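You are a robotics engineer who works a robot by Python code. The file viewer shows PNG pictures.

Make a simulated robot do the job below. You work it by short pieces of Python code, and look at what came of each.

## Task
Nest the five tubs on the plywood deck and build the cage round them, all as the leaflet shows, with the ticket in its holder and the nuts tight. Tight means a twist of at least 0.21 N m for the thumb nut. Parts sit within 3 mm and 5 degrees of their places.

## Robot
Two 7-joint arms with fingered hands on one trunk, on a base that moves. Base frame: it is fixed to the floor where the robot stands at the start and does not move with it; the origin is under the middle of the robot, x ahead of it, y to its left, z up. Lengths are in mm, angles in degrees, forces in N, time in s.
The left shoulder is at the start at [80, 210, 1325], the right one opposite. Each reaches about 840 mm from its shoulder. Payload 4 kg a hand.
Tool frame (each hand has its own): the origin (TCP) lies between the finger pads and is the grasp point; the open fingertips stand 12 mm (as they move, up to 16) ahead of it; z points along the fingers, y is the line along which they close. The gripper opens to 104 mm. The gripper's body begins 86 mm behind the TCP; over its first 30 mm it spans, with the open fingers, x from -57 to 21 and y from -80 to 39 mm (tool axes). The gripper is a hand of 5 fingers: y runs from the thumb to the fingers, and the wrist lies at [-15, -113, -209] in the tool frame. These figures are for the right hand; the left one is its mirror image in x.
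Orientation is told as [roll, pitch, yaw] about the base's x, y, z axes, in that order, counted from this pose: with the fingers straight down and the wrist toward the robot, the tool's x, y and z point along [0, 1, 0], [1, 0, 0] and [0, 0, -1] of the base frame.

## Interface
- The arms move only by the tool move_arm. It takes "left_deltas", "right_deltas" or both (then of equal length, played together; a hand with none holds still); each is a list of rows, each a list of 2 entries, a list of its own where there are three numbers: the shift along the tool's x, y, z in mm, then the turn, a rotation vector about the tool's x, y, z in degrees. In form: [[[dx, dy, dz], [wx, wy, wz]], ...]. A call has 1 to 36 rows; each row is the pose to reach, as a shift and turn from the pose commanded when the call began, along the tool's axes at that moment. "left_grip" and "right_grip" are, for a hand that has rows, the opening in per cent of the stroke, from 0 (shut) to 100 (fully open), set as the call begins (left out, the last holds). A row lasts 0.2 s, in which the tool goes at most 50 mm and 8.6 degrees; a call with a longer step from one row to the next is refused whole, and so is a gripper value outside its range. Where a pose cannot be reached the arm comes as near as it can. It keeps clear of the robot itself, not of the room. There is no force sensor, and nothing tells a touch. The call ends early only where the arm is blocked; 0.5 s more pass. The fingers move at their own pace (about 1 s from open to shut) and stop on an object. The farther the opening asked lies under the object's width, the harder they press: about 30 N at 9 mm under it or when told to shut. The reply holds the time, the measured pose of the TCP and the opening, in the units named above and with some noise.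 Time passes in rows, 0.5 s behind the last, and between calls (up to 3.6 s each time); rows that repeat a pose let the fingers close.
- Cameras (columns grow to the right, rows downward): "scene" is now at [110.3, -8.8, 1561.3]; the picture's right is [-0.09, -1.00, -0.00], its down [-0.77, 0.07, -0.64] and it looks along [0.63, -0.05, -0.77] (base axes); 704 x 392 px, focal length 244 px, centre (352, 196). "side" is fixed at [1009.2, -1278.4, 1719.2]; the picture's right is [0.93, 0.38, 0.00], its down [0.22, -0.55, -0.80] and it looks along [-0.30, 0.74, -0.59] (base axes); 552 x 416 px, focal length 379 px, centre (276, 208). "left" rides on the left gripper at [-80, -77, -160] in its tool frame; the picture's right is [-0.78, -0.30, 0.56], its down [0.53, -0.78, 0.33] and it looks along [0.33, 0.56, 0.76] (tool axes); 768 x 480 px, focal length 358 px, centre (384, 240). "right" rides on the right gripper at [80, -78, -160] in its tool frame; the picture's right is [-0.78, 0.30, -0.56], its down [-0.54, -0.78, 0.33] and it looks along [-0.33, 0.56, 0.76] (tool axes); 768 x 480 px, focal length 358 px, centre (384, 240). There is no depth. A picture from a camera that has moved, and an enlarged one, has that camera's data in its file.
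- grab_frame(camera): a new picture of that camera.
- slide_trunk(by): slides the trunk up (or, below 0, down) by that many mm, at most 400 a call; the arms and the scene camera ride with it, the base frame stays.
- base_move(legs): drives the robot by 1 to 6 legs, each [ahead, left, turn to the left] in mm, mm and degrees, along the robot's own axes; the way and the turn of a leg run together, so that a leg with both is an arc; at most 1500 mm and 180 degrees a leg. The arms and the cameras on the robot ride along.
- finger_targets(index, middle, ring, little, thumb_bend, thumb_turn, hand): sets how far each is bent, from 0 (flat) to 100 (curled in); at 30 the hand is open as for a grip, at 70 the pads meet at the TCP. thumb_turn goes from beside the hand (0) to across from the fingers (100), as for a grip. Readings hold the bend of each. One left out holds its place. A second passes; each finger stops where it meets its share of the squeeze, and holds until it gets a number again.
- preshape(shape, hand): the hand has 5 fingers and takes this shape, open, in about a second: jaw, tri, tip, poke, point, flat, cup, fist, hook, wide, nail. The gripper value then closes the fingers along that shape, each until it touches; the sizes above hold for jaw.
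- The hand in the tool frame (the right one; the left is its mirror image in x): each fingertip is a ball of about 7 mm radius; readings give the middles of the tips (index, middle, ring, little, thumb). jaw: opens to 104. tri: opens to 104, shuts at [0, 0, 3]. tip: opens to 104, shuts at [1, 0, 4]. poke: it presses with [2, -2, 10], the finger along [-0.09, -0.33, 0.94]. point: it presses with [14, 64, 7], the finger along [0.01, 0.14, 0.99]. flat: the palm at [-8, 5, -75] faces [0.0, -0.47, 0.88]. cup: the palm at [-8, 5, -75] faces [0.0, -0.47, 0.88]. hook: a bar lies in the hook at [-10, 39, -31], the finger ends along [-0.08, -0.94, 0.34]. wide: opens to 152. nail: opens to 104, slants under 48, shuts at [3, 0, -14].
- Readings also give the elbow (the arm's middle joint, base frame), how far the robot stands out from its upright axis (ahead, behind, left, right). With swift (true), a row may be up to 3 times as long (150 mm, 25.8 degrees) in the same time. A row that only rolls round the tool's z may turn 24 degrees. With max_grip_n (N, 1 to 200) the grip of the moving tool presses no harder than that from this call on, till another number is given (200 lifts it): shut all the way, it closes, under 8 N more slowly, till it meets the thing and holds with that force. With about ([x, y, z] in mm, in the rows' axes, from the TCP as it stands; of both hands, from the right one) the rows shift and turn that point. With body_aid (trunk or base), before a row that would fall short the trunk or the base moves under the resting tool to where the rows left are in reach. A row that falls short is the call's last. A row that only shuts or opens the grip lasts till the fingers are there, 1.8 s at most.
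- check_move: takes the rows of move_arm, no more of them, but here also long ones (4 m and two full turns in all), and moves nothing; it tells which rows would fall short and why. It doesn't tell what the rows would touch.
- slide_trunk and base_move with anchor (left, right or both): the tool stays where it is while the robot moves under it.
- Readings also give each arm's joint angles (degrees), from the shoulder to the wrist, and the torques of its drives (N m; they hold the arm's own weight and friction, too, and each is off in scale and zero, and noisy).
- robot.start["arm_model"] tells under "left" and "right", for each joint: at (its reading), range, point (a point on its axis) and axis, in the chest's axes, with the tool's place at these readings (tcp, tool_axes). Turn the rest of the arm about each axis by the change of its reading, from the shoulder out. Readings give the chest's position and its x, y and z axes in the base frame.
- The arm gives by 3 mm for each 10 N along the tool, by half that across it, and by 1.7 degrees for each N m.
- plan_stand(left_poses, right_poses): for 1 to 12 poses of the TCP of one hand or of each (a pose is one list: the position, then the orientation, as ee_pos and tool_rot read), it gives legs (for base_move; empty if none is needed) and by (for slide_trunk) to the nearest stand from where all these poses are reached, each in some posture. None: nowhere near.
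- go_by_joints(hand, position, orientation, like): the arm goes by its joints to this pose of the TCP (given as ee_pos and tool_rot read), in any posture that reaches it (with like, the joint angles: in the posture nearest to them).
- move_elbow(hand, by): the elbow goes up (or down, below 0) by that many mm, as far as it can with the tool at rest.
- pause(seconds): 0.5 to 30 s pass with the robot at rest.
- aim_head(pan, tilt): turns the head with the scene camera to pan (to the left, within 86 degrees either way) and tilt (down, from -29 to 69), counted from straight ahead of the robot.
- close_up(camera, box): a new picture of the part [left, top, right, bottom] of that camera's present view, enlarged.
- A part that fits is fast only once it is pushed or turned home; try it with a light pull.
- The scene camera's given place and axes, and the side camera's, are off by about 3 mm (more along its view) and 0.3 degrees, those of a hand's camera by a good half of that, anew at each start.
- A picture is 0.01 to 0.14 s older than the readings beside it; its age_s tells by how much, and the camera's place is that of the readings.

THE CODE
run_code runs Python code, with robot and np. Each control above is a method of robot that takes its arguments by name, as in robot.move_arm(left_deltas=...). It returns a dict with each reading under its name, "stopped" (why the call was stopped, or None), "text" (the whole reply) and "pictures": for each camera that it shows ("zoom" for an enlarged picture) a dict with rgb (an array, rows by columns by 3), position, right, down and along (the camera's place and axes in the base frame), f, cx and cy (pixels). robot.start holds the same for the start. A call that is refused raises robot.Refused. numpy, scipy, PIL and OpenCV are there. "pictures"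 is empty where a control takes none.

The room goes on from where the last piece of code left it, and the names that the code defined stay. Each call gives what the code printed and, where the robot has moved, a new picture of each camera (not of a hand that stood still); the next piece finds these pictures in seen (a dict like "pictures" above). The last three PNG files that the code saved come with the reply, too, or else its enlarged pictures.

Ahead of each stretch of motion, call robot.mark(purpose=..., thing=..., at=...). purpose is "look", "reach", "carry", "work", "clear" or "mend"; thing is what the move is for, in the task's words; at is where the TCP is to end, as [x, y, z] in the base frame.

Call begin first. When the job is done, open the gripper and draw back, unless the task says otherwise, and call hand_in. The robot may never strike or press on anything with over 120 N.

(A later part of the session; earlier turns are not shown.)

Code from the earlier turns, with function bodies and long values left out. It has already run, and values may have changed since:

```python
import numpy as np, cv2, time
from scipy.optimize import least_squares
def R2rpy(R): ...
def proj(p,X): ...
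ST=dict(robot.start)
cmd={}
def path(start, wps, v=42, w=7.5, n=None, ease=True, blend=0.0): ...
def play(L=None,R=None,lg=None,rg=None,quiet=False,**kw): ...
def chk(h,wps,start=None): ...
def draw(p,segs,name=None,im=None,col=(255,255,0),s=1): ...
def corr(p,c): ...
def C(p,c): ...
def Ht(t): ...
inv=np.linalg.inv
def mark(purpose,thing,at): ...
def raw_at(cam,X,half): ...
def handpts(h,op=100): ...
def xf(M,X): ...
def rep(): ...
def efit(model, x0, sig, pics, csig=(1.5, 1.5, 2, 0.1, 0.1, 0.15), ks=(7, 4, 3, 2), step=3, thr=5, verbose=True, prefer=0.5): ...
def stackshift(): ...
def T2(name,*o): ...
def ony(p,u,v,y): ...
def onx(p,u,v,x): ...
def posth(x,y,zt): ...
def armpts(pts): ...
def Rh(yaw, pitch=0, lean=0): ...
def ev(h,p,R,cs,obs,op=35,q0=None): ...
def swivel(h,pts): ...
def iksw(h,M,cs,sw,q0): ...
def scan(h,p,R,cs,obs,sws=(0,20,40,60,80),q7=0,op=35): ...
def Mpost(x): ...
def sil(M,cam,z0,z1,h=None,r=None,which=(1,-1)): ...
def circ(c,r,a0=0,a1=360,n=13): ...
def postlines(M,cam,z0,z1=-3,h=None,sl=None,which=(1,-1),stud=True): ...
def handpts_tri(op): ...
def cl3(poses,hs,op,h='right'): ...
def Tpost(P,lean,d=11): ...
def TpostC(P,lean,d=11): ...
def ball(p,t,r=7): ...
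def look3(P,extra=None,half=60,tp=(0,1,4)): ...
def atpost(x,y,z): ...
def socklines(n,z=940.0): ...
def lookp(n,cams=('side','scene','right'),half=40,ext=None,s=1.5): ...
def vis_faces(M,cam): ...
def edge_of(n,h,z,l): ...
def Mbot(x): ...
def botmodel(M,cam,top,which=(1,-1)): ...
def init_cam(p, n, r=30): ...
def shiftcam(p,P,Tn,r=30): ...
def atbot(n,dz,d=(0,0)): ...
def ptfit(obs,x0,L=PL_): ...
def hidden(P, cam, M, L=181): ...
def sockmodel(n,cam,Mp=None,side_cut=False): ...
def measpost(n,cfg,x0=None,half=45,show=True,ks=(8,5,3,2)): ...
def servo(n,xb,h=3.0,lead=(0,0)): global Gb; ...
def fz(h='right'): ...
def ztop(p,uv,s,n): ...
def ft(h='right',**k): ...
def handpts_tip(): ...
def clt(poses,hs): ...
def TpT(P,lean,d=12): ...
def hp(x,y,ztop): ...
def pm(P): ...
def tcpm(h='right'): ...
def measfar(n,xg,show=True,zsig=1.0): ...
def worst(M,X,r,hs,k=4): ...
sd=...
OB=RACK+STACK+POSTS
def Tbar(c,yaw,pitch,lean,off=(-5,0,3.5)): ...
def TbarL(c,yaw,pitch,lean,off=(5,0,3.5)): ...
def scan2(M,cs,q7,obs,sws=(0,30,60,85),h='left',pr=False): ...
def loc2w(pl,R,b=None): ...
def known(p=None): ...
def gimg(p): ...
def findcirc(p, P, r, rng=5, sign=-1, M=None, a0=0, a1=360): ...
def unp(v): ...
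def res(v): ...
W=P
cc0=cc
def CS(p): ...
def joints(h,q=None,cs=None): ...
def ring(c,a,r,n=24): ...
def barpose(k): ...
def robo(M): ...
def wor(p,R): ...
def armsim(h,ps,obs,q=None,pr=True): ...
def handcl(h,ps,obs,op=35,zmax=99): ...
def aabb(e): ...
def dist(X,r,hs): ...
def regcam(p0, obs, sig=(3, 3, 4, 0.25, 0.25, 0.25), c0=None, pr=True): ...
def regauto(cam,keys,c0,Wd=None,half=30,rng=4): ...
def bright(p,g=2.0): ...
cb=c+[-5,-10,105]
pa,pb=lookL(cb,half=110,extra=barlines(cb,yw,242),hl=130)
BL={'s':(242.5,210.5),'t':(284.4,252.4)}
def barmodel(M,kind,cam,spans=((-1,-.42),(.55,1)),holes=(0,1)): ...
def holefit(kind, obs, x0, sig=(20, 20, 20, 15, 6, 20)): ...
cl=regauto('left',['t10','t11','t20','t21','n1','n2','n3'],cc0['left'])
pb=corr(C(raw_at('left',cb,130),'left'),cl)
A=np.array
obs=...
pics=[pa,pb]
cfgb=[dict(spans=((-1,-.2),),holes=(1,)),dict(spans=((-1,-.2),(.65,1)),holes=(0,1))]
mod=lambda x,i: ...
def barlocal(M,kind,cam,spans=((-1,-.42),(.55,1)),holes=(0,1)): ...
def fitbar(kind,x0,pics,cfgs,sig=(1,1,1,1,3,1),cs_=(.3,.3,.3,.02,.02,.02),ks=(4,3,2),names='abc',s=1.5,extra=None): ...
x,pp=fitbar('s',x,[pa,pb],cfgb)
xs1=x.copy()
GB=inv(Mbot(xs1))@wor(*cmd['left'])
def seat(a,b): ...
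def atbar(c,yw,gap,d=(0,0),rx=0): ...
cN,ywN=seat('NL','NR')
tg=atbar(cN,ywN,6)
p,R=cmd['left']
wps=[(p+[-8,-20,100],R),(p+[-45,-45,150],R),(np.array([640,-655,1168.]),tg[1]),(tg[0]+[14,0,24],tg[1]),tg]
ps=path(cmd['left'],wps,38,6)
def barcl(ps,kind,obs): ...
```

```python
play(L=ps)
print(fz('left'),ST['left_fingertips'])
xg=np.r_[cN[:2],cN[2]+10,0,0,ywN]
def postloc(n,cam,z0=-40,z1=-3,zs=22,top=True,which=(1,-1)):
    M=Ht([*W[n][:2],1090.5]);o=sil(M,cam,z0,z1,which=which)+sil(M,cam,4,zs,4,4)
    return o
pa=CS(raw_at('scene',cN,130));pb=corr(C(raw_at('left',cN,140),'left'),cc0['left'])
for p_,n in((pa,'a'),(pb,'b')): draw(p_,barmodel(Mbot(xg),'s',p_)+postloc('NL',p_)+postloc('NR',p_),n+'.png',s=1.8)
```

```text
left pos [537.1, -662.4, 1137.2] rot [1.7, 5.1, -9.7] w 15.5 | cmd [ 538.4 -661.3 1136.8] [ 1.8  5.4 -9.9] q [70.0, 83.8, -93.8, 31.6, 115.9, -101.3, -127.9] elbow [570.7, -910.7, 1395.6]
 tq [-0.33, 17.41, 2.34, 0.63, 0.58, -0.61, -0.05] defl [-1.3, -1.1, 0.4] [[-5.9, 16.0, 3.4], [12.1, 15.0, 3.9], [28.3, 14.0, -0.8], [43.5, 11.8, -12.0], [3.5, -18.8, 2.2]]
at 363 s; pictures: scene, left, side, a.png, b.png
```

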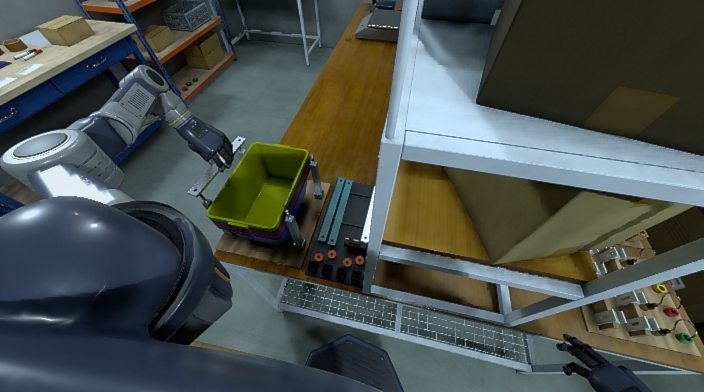

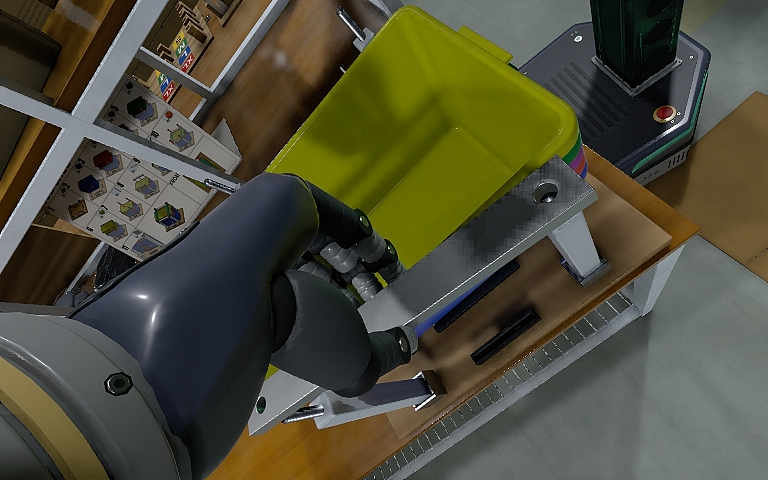

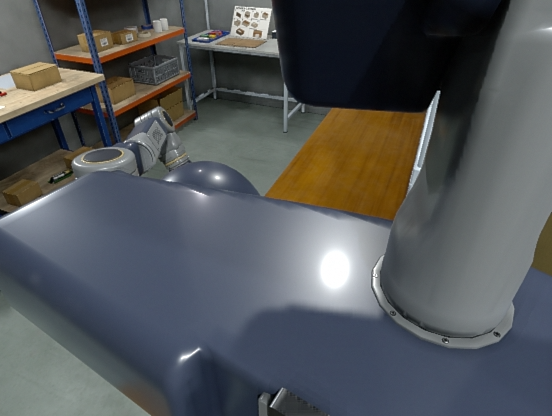

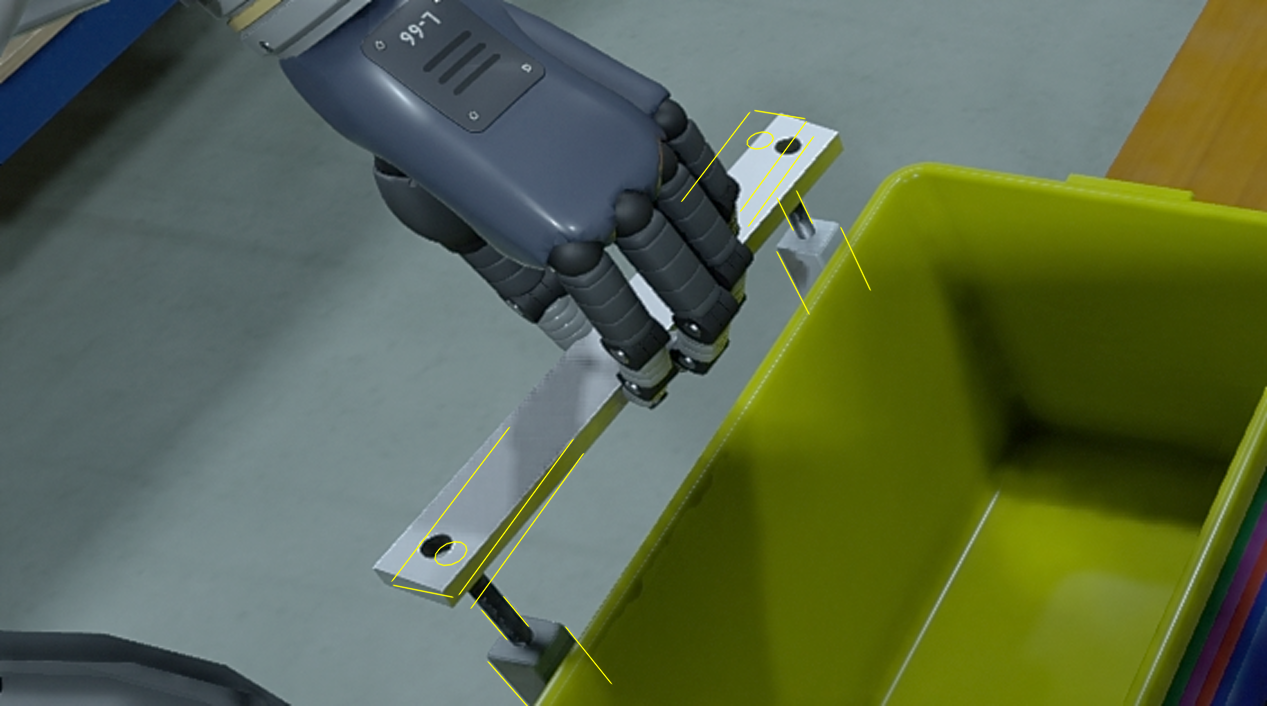

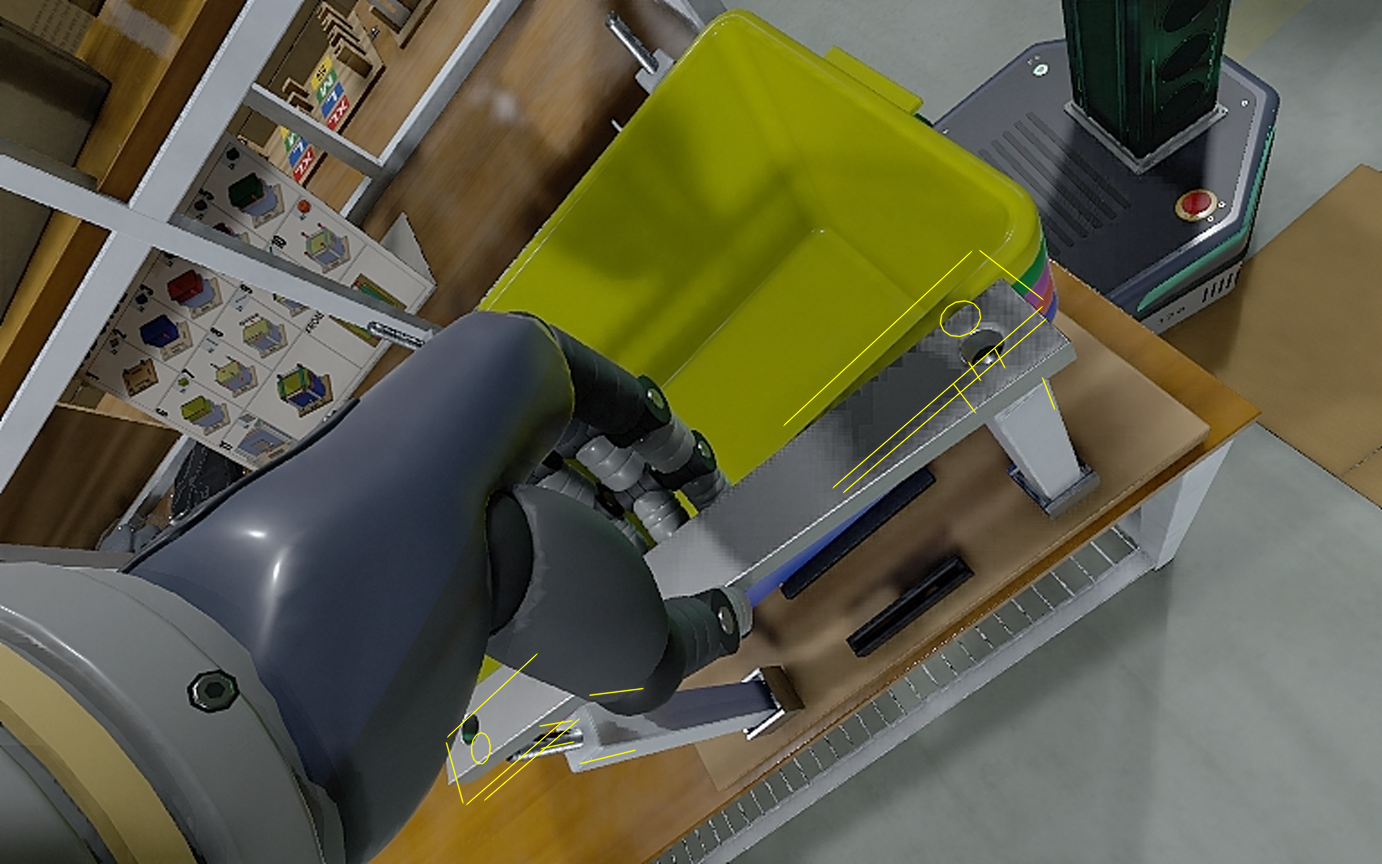

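```python
def studfull(n,cam,z0=3):
    M=Ht([*W[n][:2],1090.5]);c=xf(inv(M),np.array(cam['position']));a=np.degrees(np.arctan2(c[1],c[0]))
    return sil(M,cam,z0,34,4,4)+[xf(M,circ([0,0,36.4],3,0,360,8))]
def occl(P,cam,boxes):
    # points hidden behind oriented boxes (M, half sizes)
    hid=np.zeros(len(P),bool)
    for M,hs in boxes:
        a=xf(inv(M),P);d=xf(inv(M),np.array(cam['position']))-a;hs=np.array(hs,float)
        with np.errstate(all='ignore'): t0=(-hs-a)/d;t1=(hs-a)/d
        tn=np.minimum(t0,t1).max(1);tf=np.maximum(t0,t1).min(1);hid|=(tn<tf)&(tn>0.004)&(tn<1)
    return hid
def occl_s(P,cam,X,r):
    c=np.array(cam['position']);d=c-P;L=np.linalg.norm(d,axis=1);u=d/L[:,None];v=X[None]-P[:,None];t=(v*u[:,None]).sum(2)
    return ((np.linalg.norm(v-t[...,None]*u[:,None],axis=2)<r[None])&(t>0)&(t<L[:,None]-30)).any(1)
STKB=(Ht([662.5,-651,1062]),(103.5,154.5,33.5));STKB2=(Ht([662.5,-651,970]),(85,135,60))
def visible(segs,cam,boxes,hand=None,step=2.0):
    out=[]
    for S in segs:
        S=np.array(S,float)
        if len(S)==2: n=max(3,int(np.linalg.norm(S[1]-S[0])/step));P=S[0]+(S[1]-S[0])*np.linspace(0,1,n)[:,None]
        else: P=S
        h=occl(P,cam,boxes)
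        if hand is not None: h|=occl_s(P,cam,*hand)
        uv=proj(cam,P);Hh,Wd=cam['rgb'].shape[:2];h|=(uv[:,0]<6)|(uv[:,0]>Wd-6)|(uv[:,1]<6)|(uv[:,1]>Hh-6)|((P-cam['position'])@cam['along']<20)
        k=np.where(~h)[0]
        for run in np.split(k,np.where(np.diff(k)>1)[0]+1):
            if len(run)>2: out.append(P[[run[0],run[-1]]] if len(S)==2 else P[run])
    return out
def handocc(h='left',op=20,m=3):
    X,r=handpts(h,op);k=np.linalg.norm(X-[-80 if h=='left' else 80,-78,-160],axis=1)>1
    X=np.vstack([X[k],[[0,-24,-52],[-5,-22,-75],[0,-30,-35]]]);r=np.r_[r[k],17,20,12]
    return xf(wor(*cmd[h]),X),r+m
def poststatic(ns,cam,boxes,hand,low=True):
    o=[]
    for n in ns:
        M=Ht([*W[n][:2],1090.5]);own=[(Ht([*W[n][:2],1000]),(9.6,9.6,90.3))]
        o+=visible(studfull(n,cam),cam,boxes,hand)
        o+=visible(sil(M,cam,-120 if low else -50,-3),cam,boxes,hand)
        if low: o+=visible(sockmodel(n,cam),cam,boxes+own,hand)
    return o
def measbar(kind,x0,ends,others=[],boxes=[],ks=(8,5,3,2),hs=130,hl=140,sig=(3,3,2,1,2,2),names='ab',op=20):
    c=(W[ends[0]]+W[ends[1]])/2
    pics=[CS(raw_at('scene',c,hs)),corr(C(raw_at('left',c,hl),'left'),cc0['left'])]
    for it in range(2):
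        M=Mbot(x0);bx=[(M,(13.5,BL[kind][0]/2+1,5)),STKB,STKB2]+boxes;hand=handocc(op=op)
        loc=[[xf(inv(M),S) for S in visible(barmodel(M,kind,p,spans=((-1,1),)),p,[STKB],hand)] for p in pics]
        ex=[poststatic(list(ends)+others,p,bx,hand,low=(i==1)) for i,p in enumerate(pics)]
        mod=lambda x,i:[xf(Mbot(x),S) for S in loc[i]]+ex[i]
        x0,pics,sd=efit(mod,x0,sig,pics,csig=[(1.5,1.5,1.5,.06,.06,.1),(2,2,2,.3,.3,.3)],ks=ks if it==0 else (3,2),step=4)
    for i,n in enumerate(names): draw(pics[i],mod(x0,i),n+'.png',s=1.7)
    Hs=BL[kind][1]/2
    for s,n in zip((1,-1),ends): print(n,'hole - stud',(xf(Mbot(x0),np.array([0,s*Hs,-4.]))-W[n]).round(2).tolist())
    print('pose',x0.round(2).tolist(),'sd',sd.round(2).tolist());return x0
obs=[(pa,[0,-105.25,4],A([436,546])/1.8),(pa,[0,105.25,4],A([788,146])/1.8),(pb,[0,-105.25,4],A([981,347])/1.8),(pb,[0,105.25,4],A([470,729])/1.8)]
x=holefit('s',obs,xg,sig=(10,10,2,2,1,10));print(x.round(1))
x=measbar('s',x,('NL','NR'),['FL','FR'])
```

```text
[-0.9  0.6 -1.8 -1.6 -2.3  1.3  2.2 -2.8  0.   0.2 -0.8  0.1  0.  -0.5]
[ 536.7 -648.9 1135.2    0.1    0.    -5.2]
n [104, 237] of [185, 344] med px 0.25 cam [[-0.19, -0.03, -0.44, 0.01, -0.01, -0.0], [-0.33, -0.68, 3.41, 0.16, 0.09, -0.03]]
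n [102, 227] of [181, 329] med px 0.22 cam [[-0.08, -0.08, 0.01, 0.01, -0.01, -0.01], [-0.25, 0.12, -0.0, 0.01, 0.04, 0.01]]
NL hole - stud [10.45, 1.74, 3.65]
NR hole - stud [-7.69, 2.68, 4.44]
pose [537.88, -648.85, 1134.95, -0.22, 2.97, -5.16] sd [0.35, 0.35, 0.7, 0.13, 0.89, 0.09]
at 363 s; pictures: a.png, b.png
```

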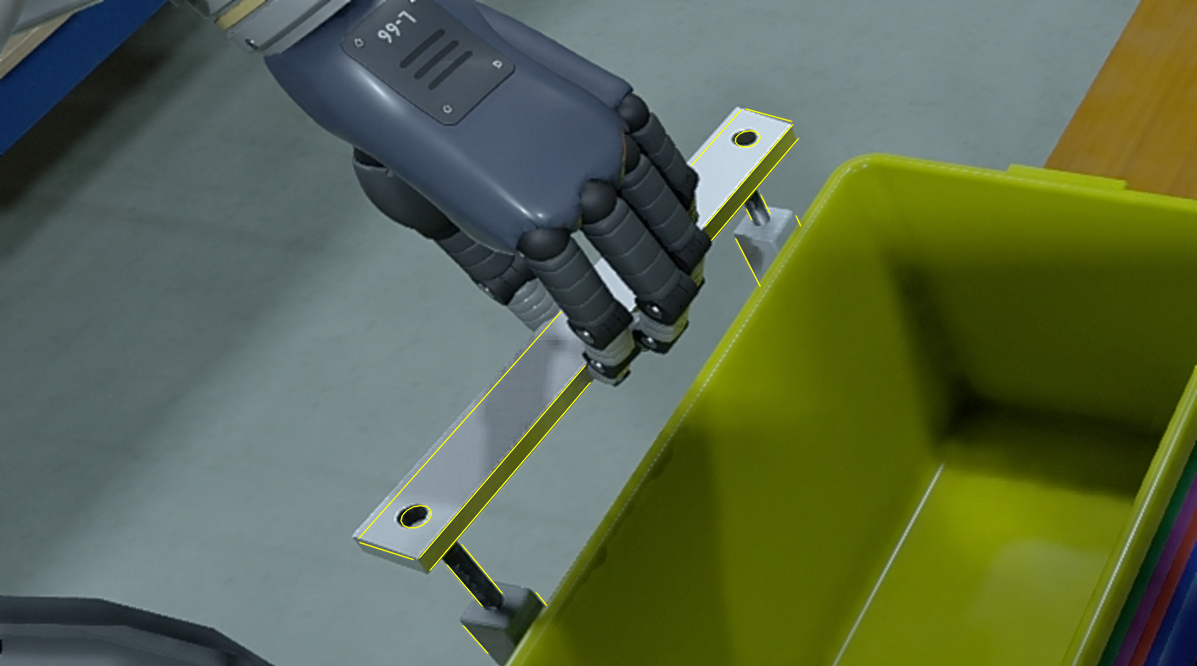

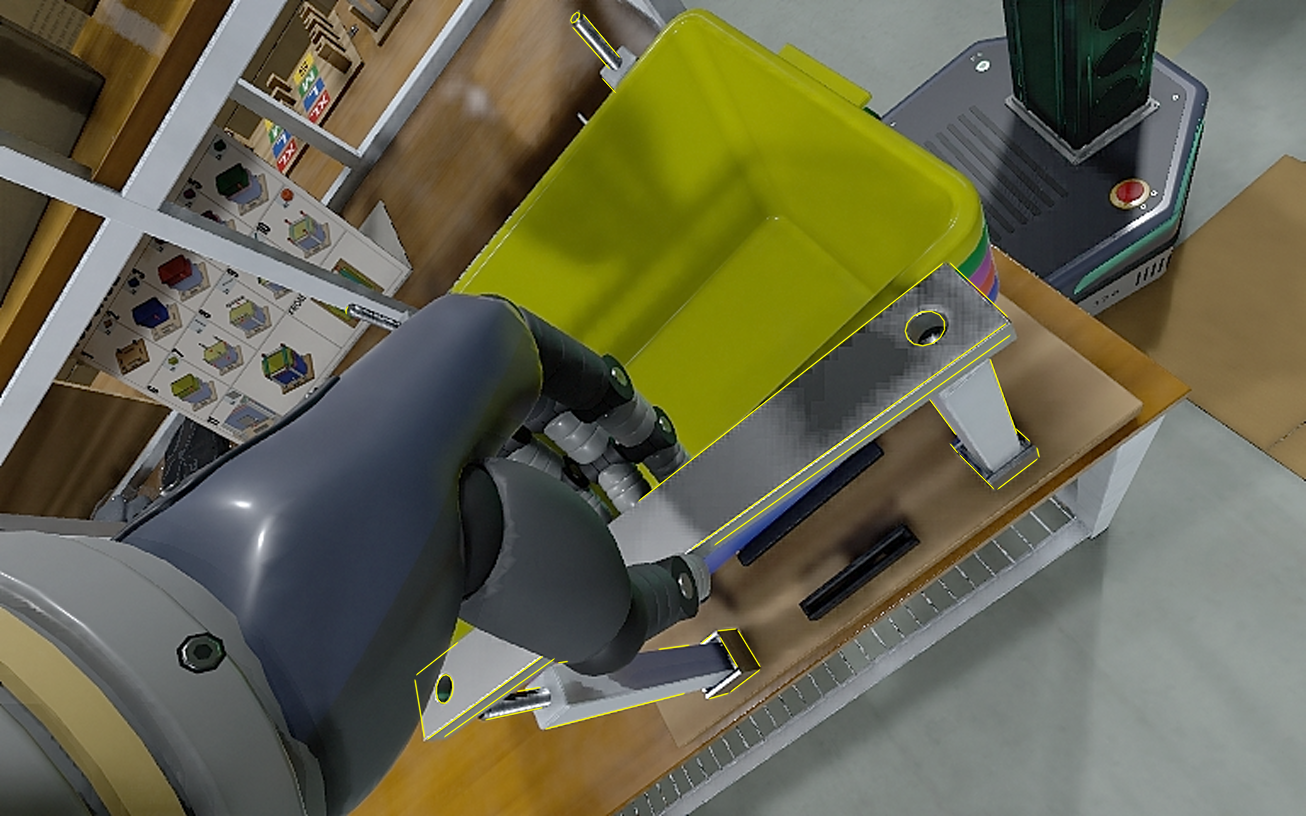

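```python
Mx=Mbot(x)
za=CS(raw_at('scene',xf(Mx,A([0,-100,0.])),30));zb=corr(C(raw_at('left',xf(Mx,A([0,-100,0.])),28),'left'),cc0['left']+[-.5,-.6,3.4,.17,.13,-.02]);zc=corr(C(raw_at('left',xf(Mx,A([0,105,-10.])),35),'left'),cc0['left']+[-.5,-.6,3.4,.17,.13,-.02])
for p_,n in((za,'a'),(zb,'b'),(zc,'c')): draw(p_,barmodel(Mx,'s',p_,spans=((-1,1),)),n+'.png',s=1.5)
```

```text
at 363 s; pictures: a.png, b.png, c.png
```

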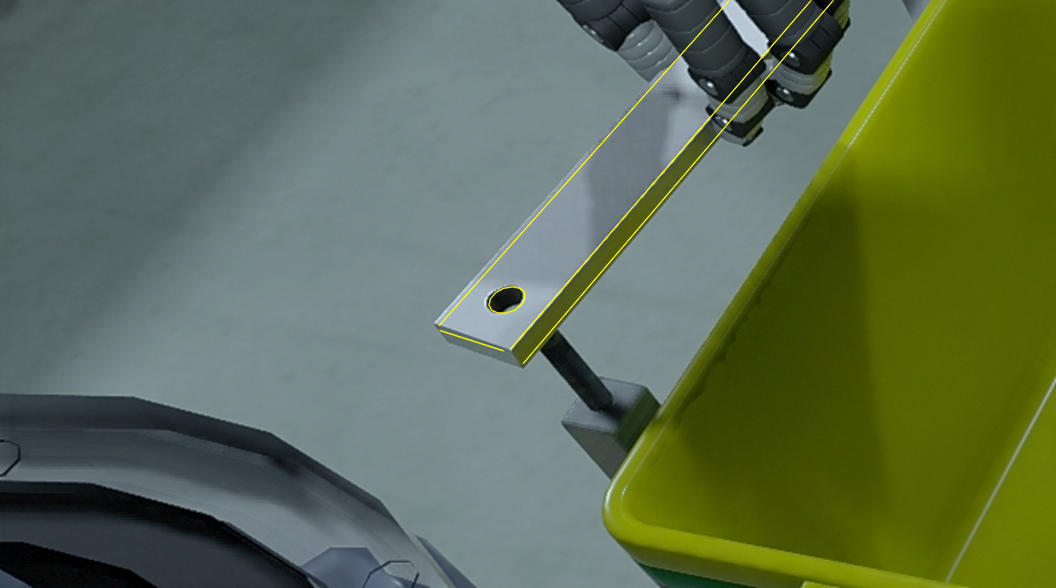

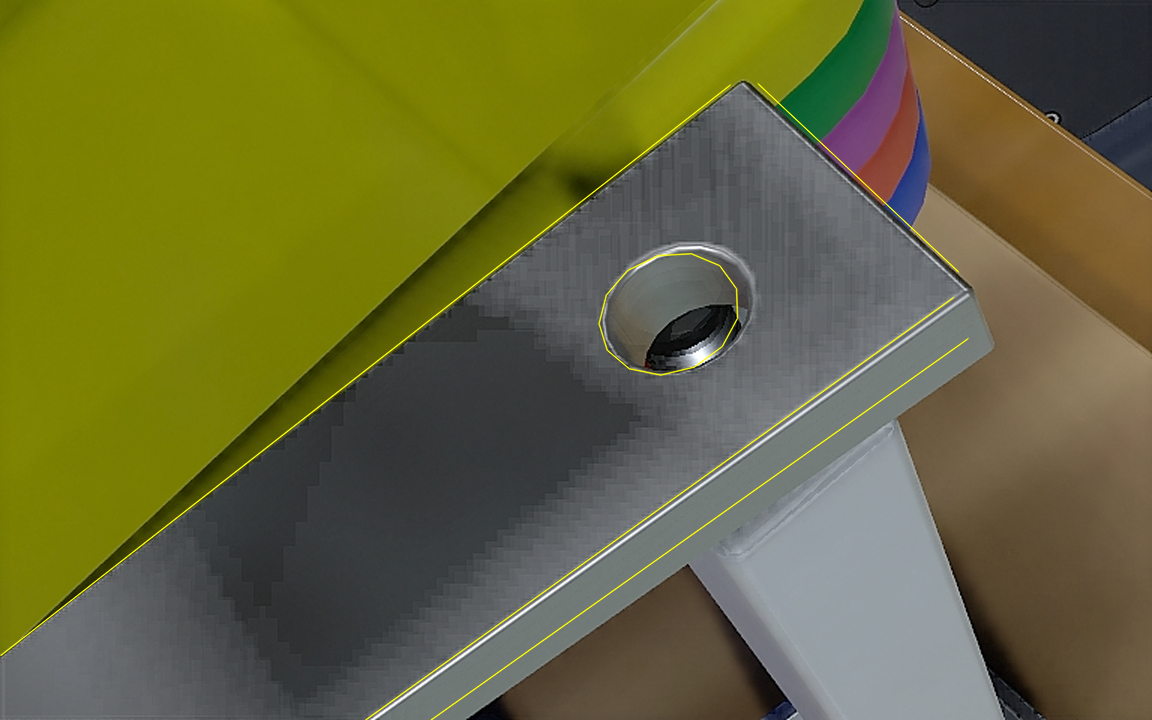

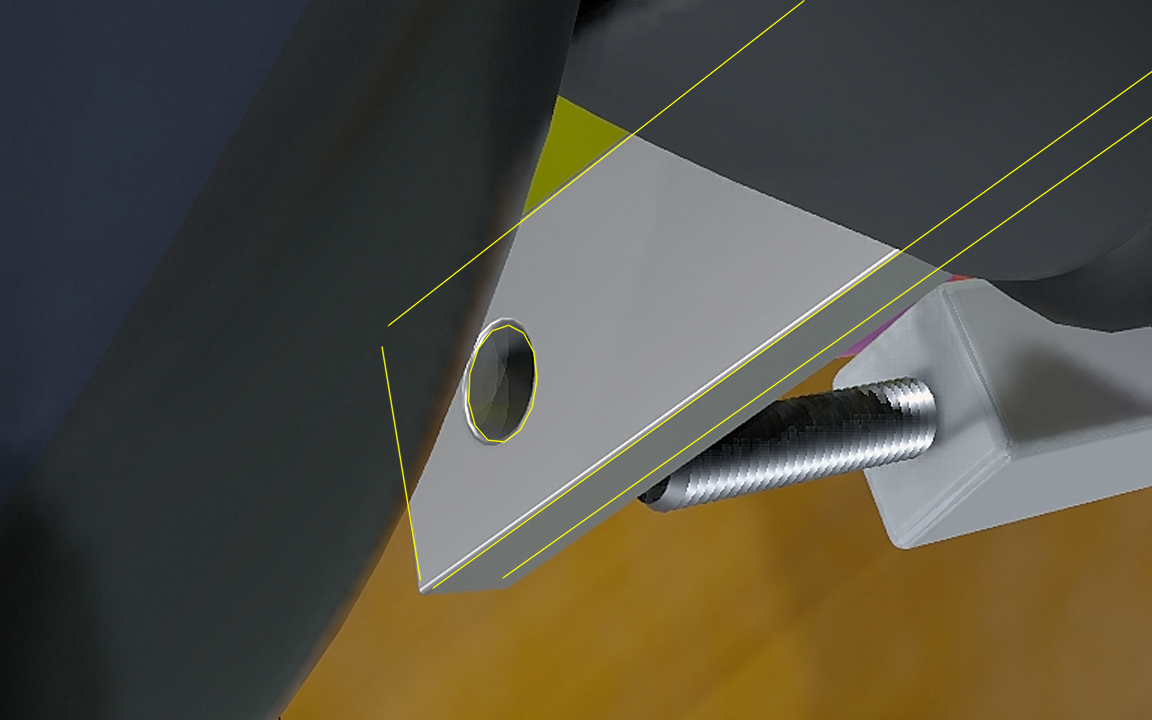

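```python
def barloc2(kind,c,w,t,rh=5.3,y0=-1,y1=1,holes=(0,1),ends=(-1,1)):
    # origin in the middle of the top face
    L,Hs=BL[kind];o=[];a=max(y0*L/2,-L/2+1.5);b=min(y1*L/2,L/2-1.5)
    for s in(1,-1):
        if c[0]*s>w/2+3: o.append(A([[s*(w/2-.1),a,-t+.1],[s*(w/2-.1),b,-t+.1]]));o.append(A([[s*(w/2-.2),a,-.2],[s*(w/2-.2),b,-.2]]))
        else: o.append(A([[s*(w/2-.1),a,-.1],[s*(w/2-.1),b,-.1]]))
    for s in ends:
        o.append(A([[-11,s*(L/2-.1),-.1],[11,s*(L/2-.1),-.1]]))
        if c[1]*s>L/2+3: o.append(A([[-11,s*(L/2-.1),-t+.1],[11,s*(L/2-.1),-t+.1]]))
    for j in holes: o.append(circ([0,(1 if j==0 else -1)*Hs/2,0],rh,0,360,14))
    return o
zd=CS(raw_at('scene',xf(Mx,A([0,100,0.])),30))
pics=[za,zd,zb,zc];Mt=Mx@Ht([0,0,4]);cl_=[xf(inv(Mt),p_['position']) for p_ in pics]
cf=[dict(y1=-.3,holes=(1,),ends=(-1,)),dict(y0=.62,holes=(0,),ends=(1,)),dict(y1=-.5,holes=(1,),ends=(-1,)),dict(y0=.55,y1=.7,holes=(0,),ends=())]
mod=lambda v,i:[xf(Mbot(v[:6]),S) for S in barloc2('s',cl_[i],v[6],v[7],v[8],**cf[i])]
v0=np.r_[Mt[:3,3],x[3],5,x[5],25.5,10,5.3]
v,pp,sd=efit(mod,v0,[1,1,1,.5,3,.5,1,1,.3],pics,csig=[(.3,.3,.3,.02,.02,.02)]*4,ks=(6,4,3,2),step=2);print(v.round(2).tolist(),sd.round(2).tolist())
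for i,n in((0,'a'),(2,'b'),(3,'c')): draw(pp[i],mod(v,i),n+'.png',s=1.3)
```

```text
n [124, 61, 72, 20] of [156, 89, 110, 40] med px 0.17 cam [[-0.26, 0.29, -0.17, -0.02, -0.02, -0.01], [0.17, -0.08, 0.04, 0.0, 0.01, 0.0], [-0.13, 0.1, 0.21, -0.0, -0.0, -0.0], [-0.07, 0.07, -0.08, -0.0, -0.0, 0.0]]
[537.91, -649.11, 1139.55, -0.27, 7.28, -5.33, 25.92, 9.82, 5.22] [0.2, 0.23, 0.26, 0.11, 0.26, 0.07, 0.08, 0.12, 0.05]
at 363 s; pictures: a.png, b.png, c.png
```

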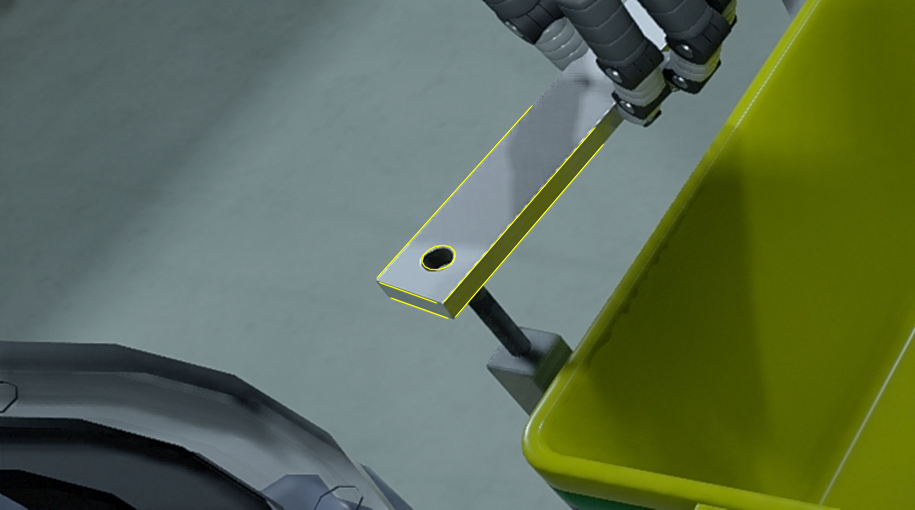

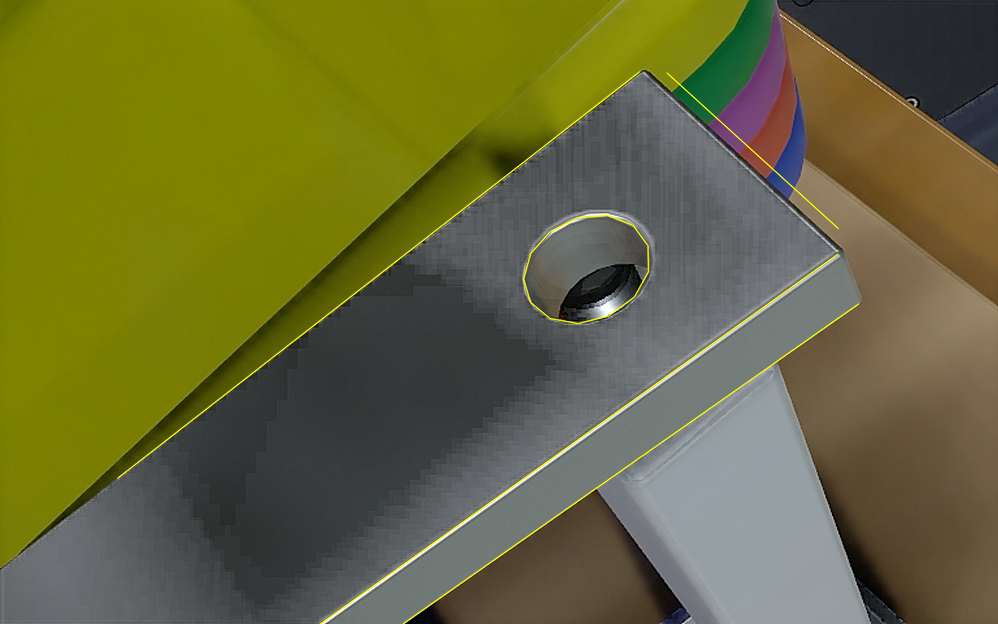

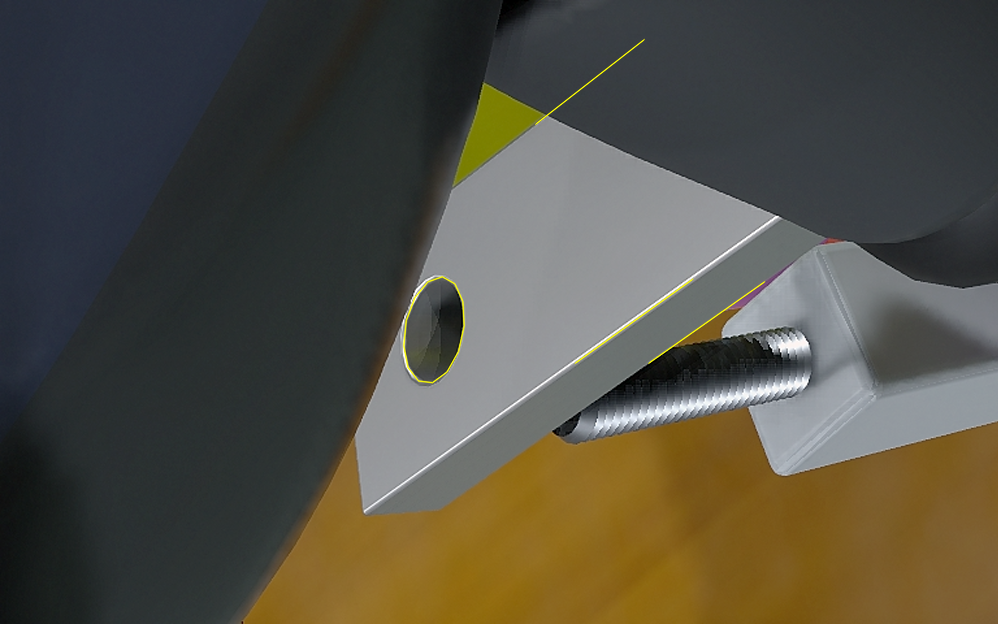

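```python
BL={'s':(240.5,210.5),'t':(282.4,252.4)}
def barmodel(M,kind,cam,spans=None,holes=(0,1)):
    Mt=M@Ht([0,0,5]);return [xf(Mt,S) for S in barloc2(kind,xf(inv(Mt),np.array(cam['position'])),26,10,5.2,holes=holes)]
def measbar(kind,x0,ends,others=[],boxes=[],ks=(8,5,3,2),hs=120,hl=140,sig=(3,3,2,1,3,2),names='ab',op=20,extra=None):
    c=(W[ends[0]]+W[ends[1]])/2
    pics=[CS(raw_at('scene',c,hs)),corr(C(raw_at('left',c,hl),'left'),cc0['left'])]
    for it in range(2):
        M=Mbot(x0);bx=[(M,(14,BL[kind][0]/2+1,6)),STKB,STKB2]+boxes;hand=handocc(op=op)
        loc=[[xf(inv(M),S) for S in visible(barmodel(M,kind,p),p,[STKB],hand)] for p in pics]
        ex=[poststatic(list(ends)+others,p,bx,hand,low=(i==1))+(visible(extra(p),p,[bx[0],STKB],hand) if extra else []) for i,p in enumerate(pics)]
        mod=lambda x,i:[xf(Mbot(x),S) for S in loc[i]]+ex[i]
        x0,pics,sd=efit(mod,x0,sig,pics,csig=[(1.5,1.5,1.5,.06,.06,.1),(2,2,2,.3,.3,.3)],ks=ks if it==0 else (3,2),step=4)
    for i,n in enumerate(names): draw(pics[i],mod(x0,i),n+'.png',s=1.7)
    Hs=BL[kind][1]/2
    for s,n in zip((1,-1),ends): print(n,'hole - stud',(xf(Mbot(x0),np.array([0,s*Hs,-5.]))-W[n]).round(2).tolist())
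    print('pose',x0.round(2).tolist(),'sd',sd.round(2).tolist());return x0
cc0['left']=cc0['left']+[-.5,-.6,3.4,.17,.13,-.02]
Mb=Mbot(v[:6])@Ht([0,0,-5]);GB=inv(Mb)@wor(*cmd['left'])
def atbar(c,yw,gap,d=(0,0),rx=0,ry=0): return robo(Mbot(np.r_[c[0]+d[0],c[1]+d[1],c[2]+5+gap,rx,ry,yw])@GB)
tg=atbar(cN,ywN,4.5,ry=1.5);print(tg[0],R2rpy(tg[1]))
armsim('left',[tg,atbar(cN,ywN,-24,ry=1.5)],OB);r=chk('left',[tg,atbar(cN,ywN,-24,ry=1.5)])
if 'every row' in r['text']:
    play(L=path(cmd['left'],[tg],20,4,n=3));print(ST['left_fingertips'])
    x=measbar('s',np.r_[cN[:2],cN[2]+9.5,0,1.5,ywN],('NL','NR'),['FL','FR'])
```

```text
[ 537.8 -663.1 1138.7] [ 2.5 -0.4 -4.8]
[(10, 203), (11, 178)] [  67.   78.  -83.   22.  109. -104. -129.] elbow [ 580. -902. 1361.] wrist [ 424. -647. 1323.]
every row is in reach
left fingertips at the last pose, as now bent (base frame): [[551.0, -671.0, 1107.0], [552.0, -653.0, 1108.0], [552.0, -637.0, 1113.0], [551.0, -623.0, 1125.0], [517.0, -659.0, 1109.0]]
left pos [535.0, -663.5, 1139.6] rot [2.6, -0.5, -4.9] w 15.5 | cmd [ 537.8 -663.1 1138.7] [ 2.5 -0.4 -4.8] q [69.0, 82.3, -91.1, 24.4, 118.6, -104.7, -128.3] elbow [567.1, -907.1, 1386.4]
[[-6.4, 17.3, 5.0], [12.1, 15.0, 3.9], [26.6, 11.2, -1.8], [43.5, 11.8, -12.0], [-2.4, -17.3, 3.4]]
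n [53, 188] of [182, 329] med px 0.19 cam [[-0.63, -0.53, -0.31, 0.01, -0.02, 0.01], [0.17, 0.46, -0.1, -0.16, 0.06, 0.02]]
n [52, 200] of [189, 339] med px 0.21 cam [[0.04, 0.16, 0.51, -0.01, 0.0, -0.01], [-0.01, -0.15, 0.14, -0.03, 0.01, -0.0]]
NL hole - stud [-2.09, -0.7, 0.74]
NR hole - stud [-0.17, -0.57, 4.56]
pose [534.81, -651.61, 1134.55, -1.04, -4.09, 0.4] sd [0.45, 0.51, 0.74, 0.17, 1.01, 0.12]
at 364 s; pictures: scene, left, side, a.png, b.png
```

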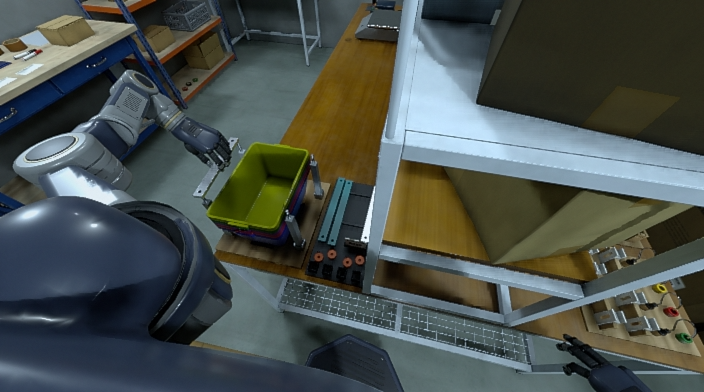

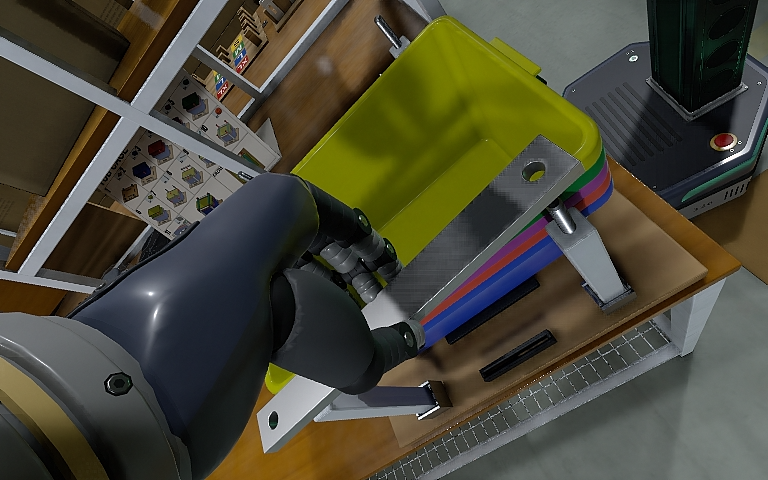

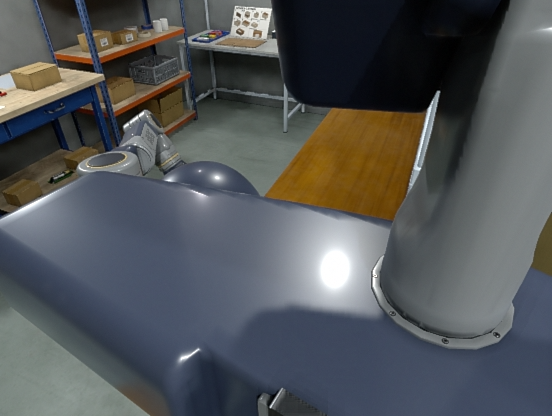

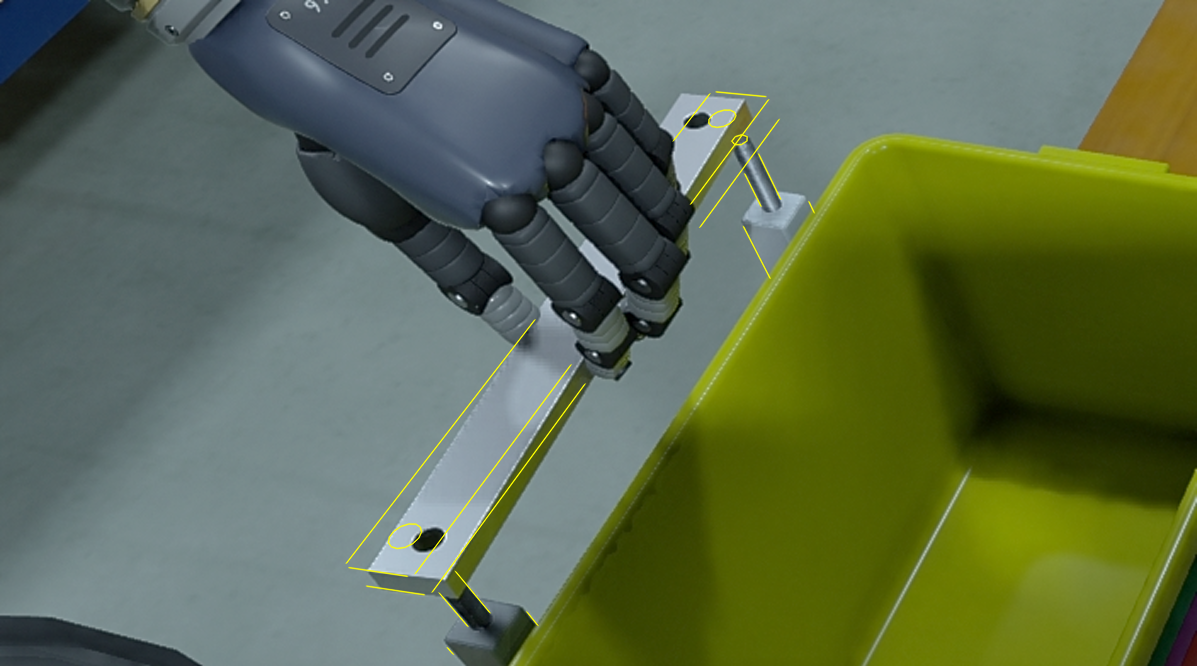

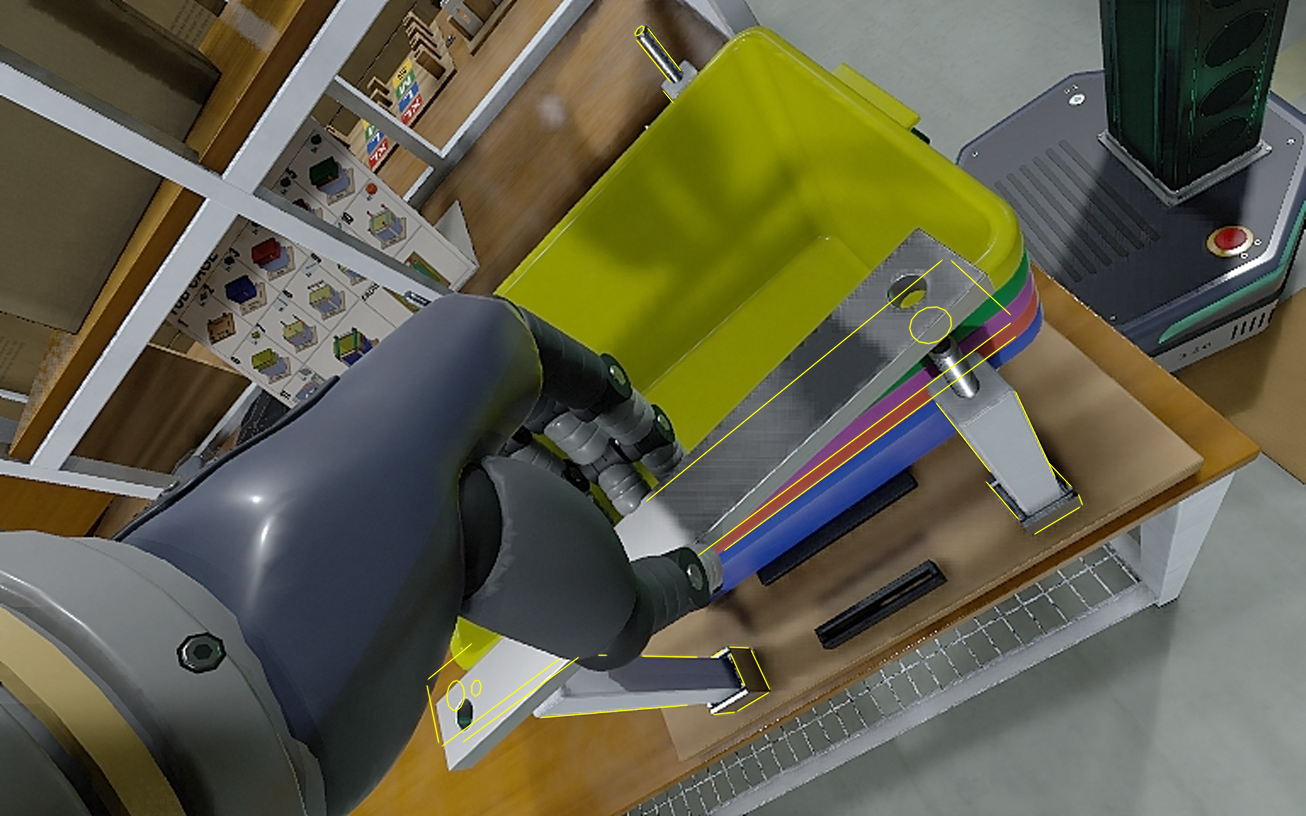

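```python
print(ST['left_bend'])
mark('mend','steel bar',cmd['left'][0])
ft('left',index=72,middle=72,thumb_bend=72,ring=48,little=48)
pa=CS(raw_at('scene',cN,120));pb=corr(C(raw_at('left',cN,140),'left'),cc0['left'])
xg=np.r_[cN[:2],cN[2]+9.5,0,1.5,ywN]
for p_,n in((pa,'a'),(pb,'b')): draw(p_,barmodel(Mbot(xg),'s',p_),n+'.png',s=1.7)
```

```text
[62.0, 64.0, 68.0, 68.0, 60.0, 100.0]
[60.0, 62.0, 49.0, 48.0, 69.0, 100.0] [[-6.1, 18.9, 3.3], [10.3, 14.9, 6.0], [27.3, 35.5, -1.1], [42.2, 40.4, -12.1], [-2.5, -19.5, 5.1]] 23.3
at 365 s; pictures: scene, left, side, a.png, b.png
```

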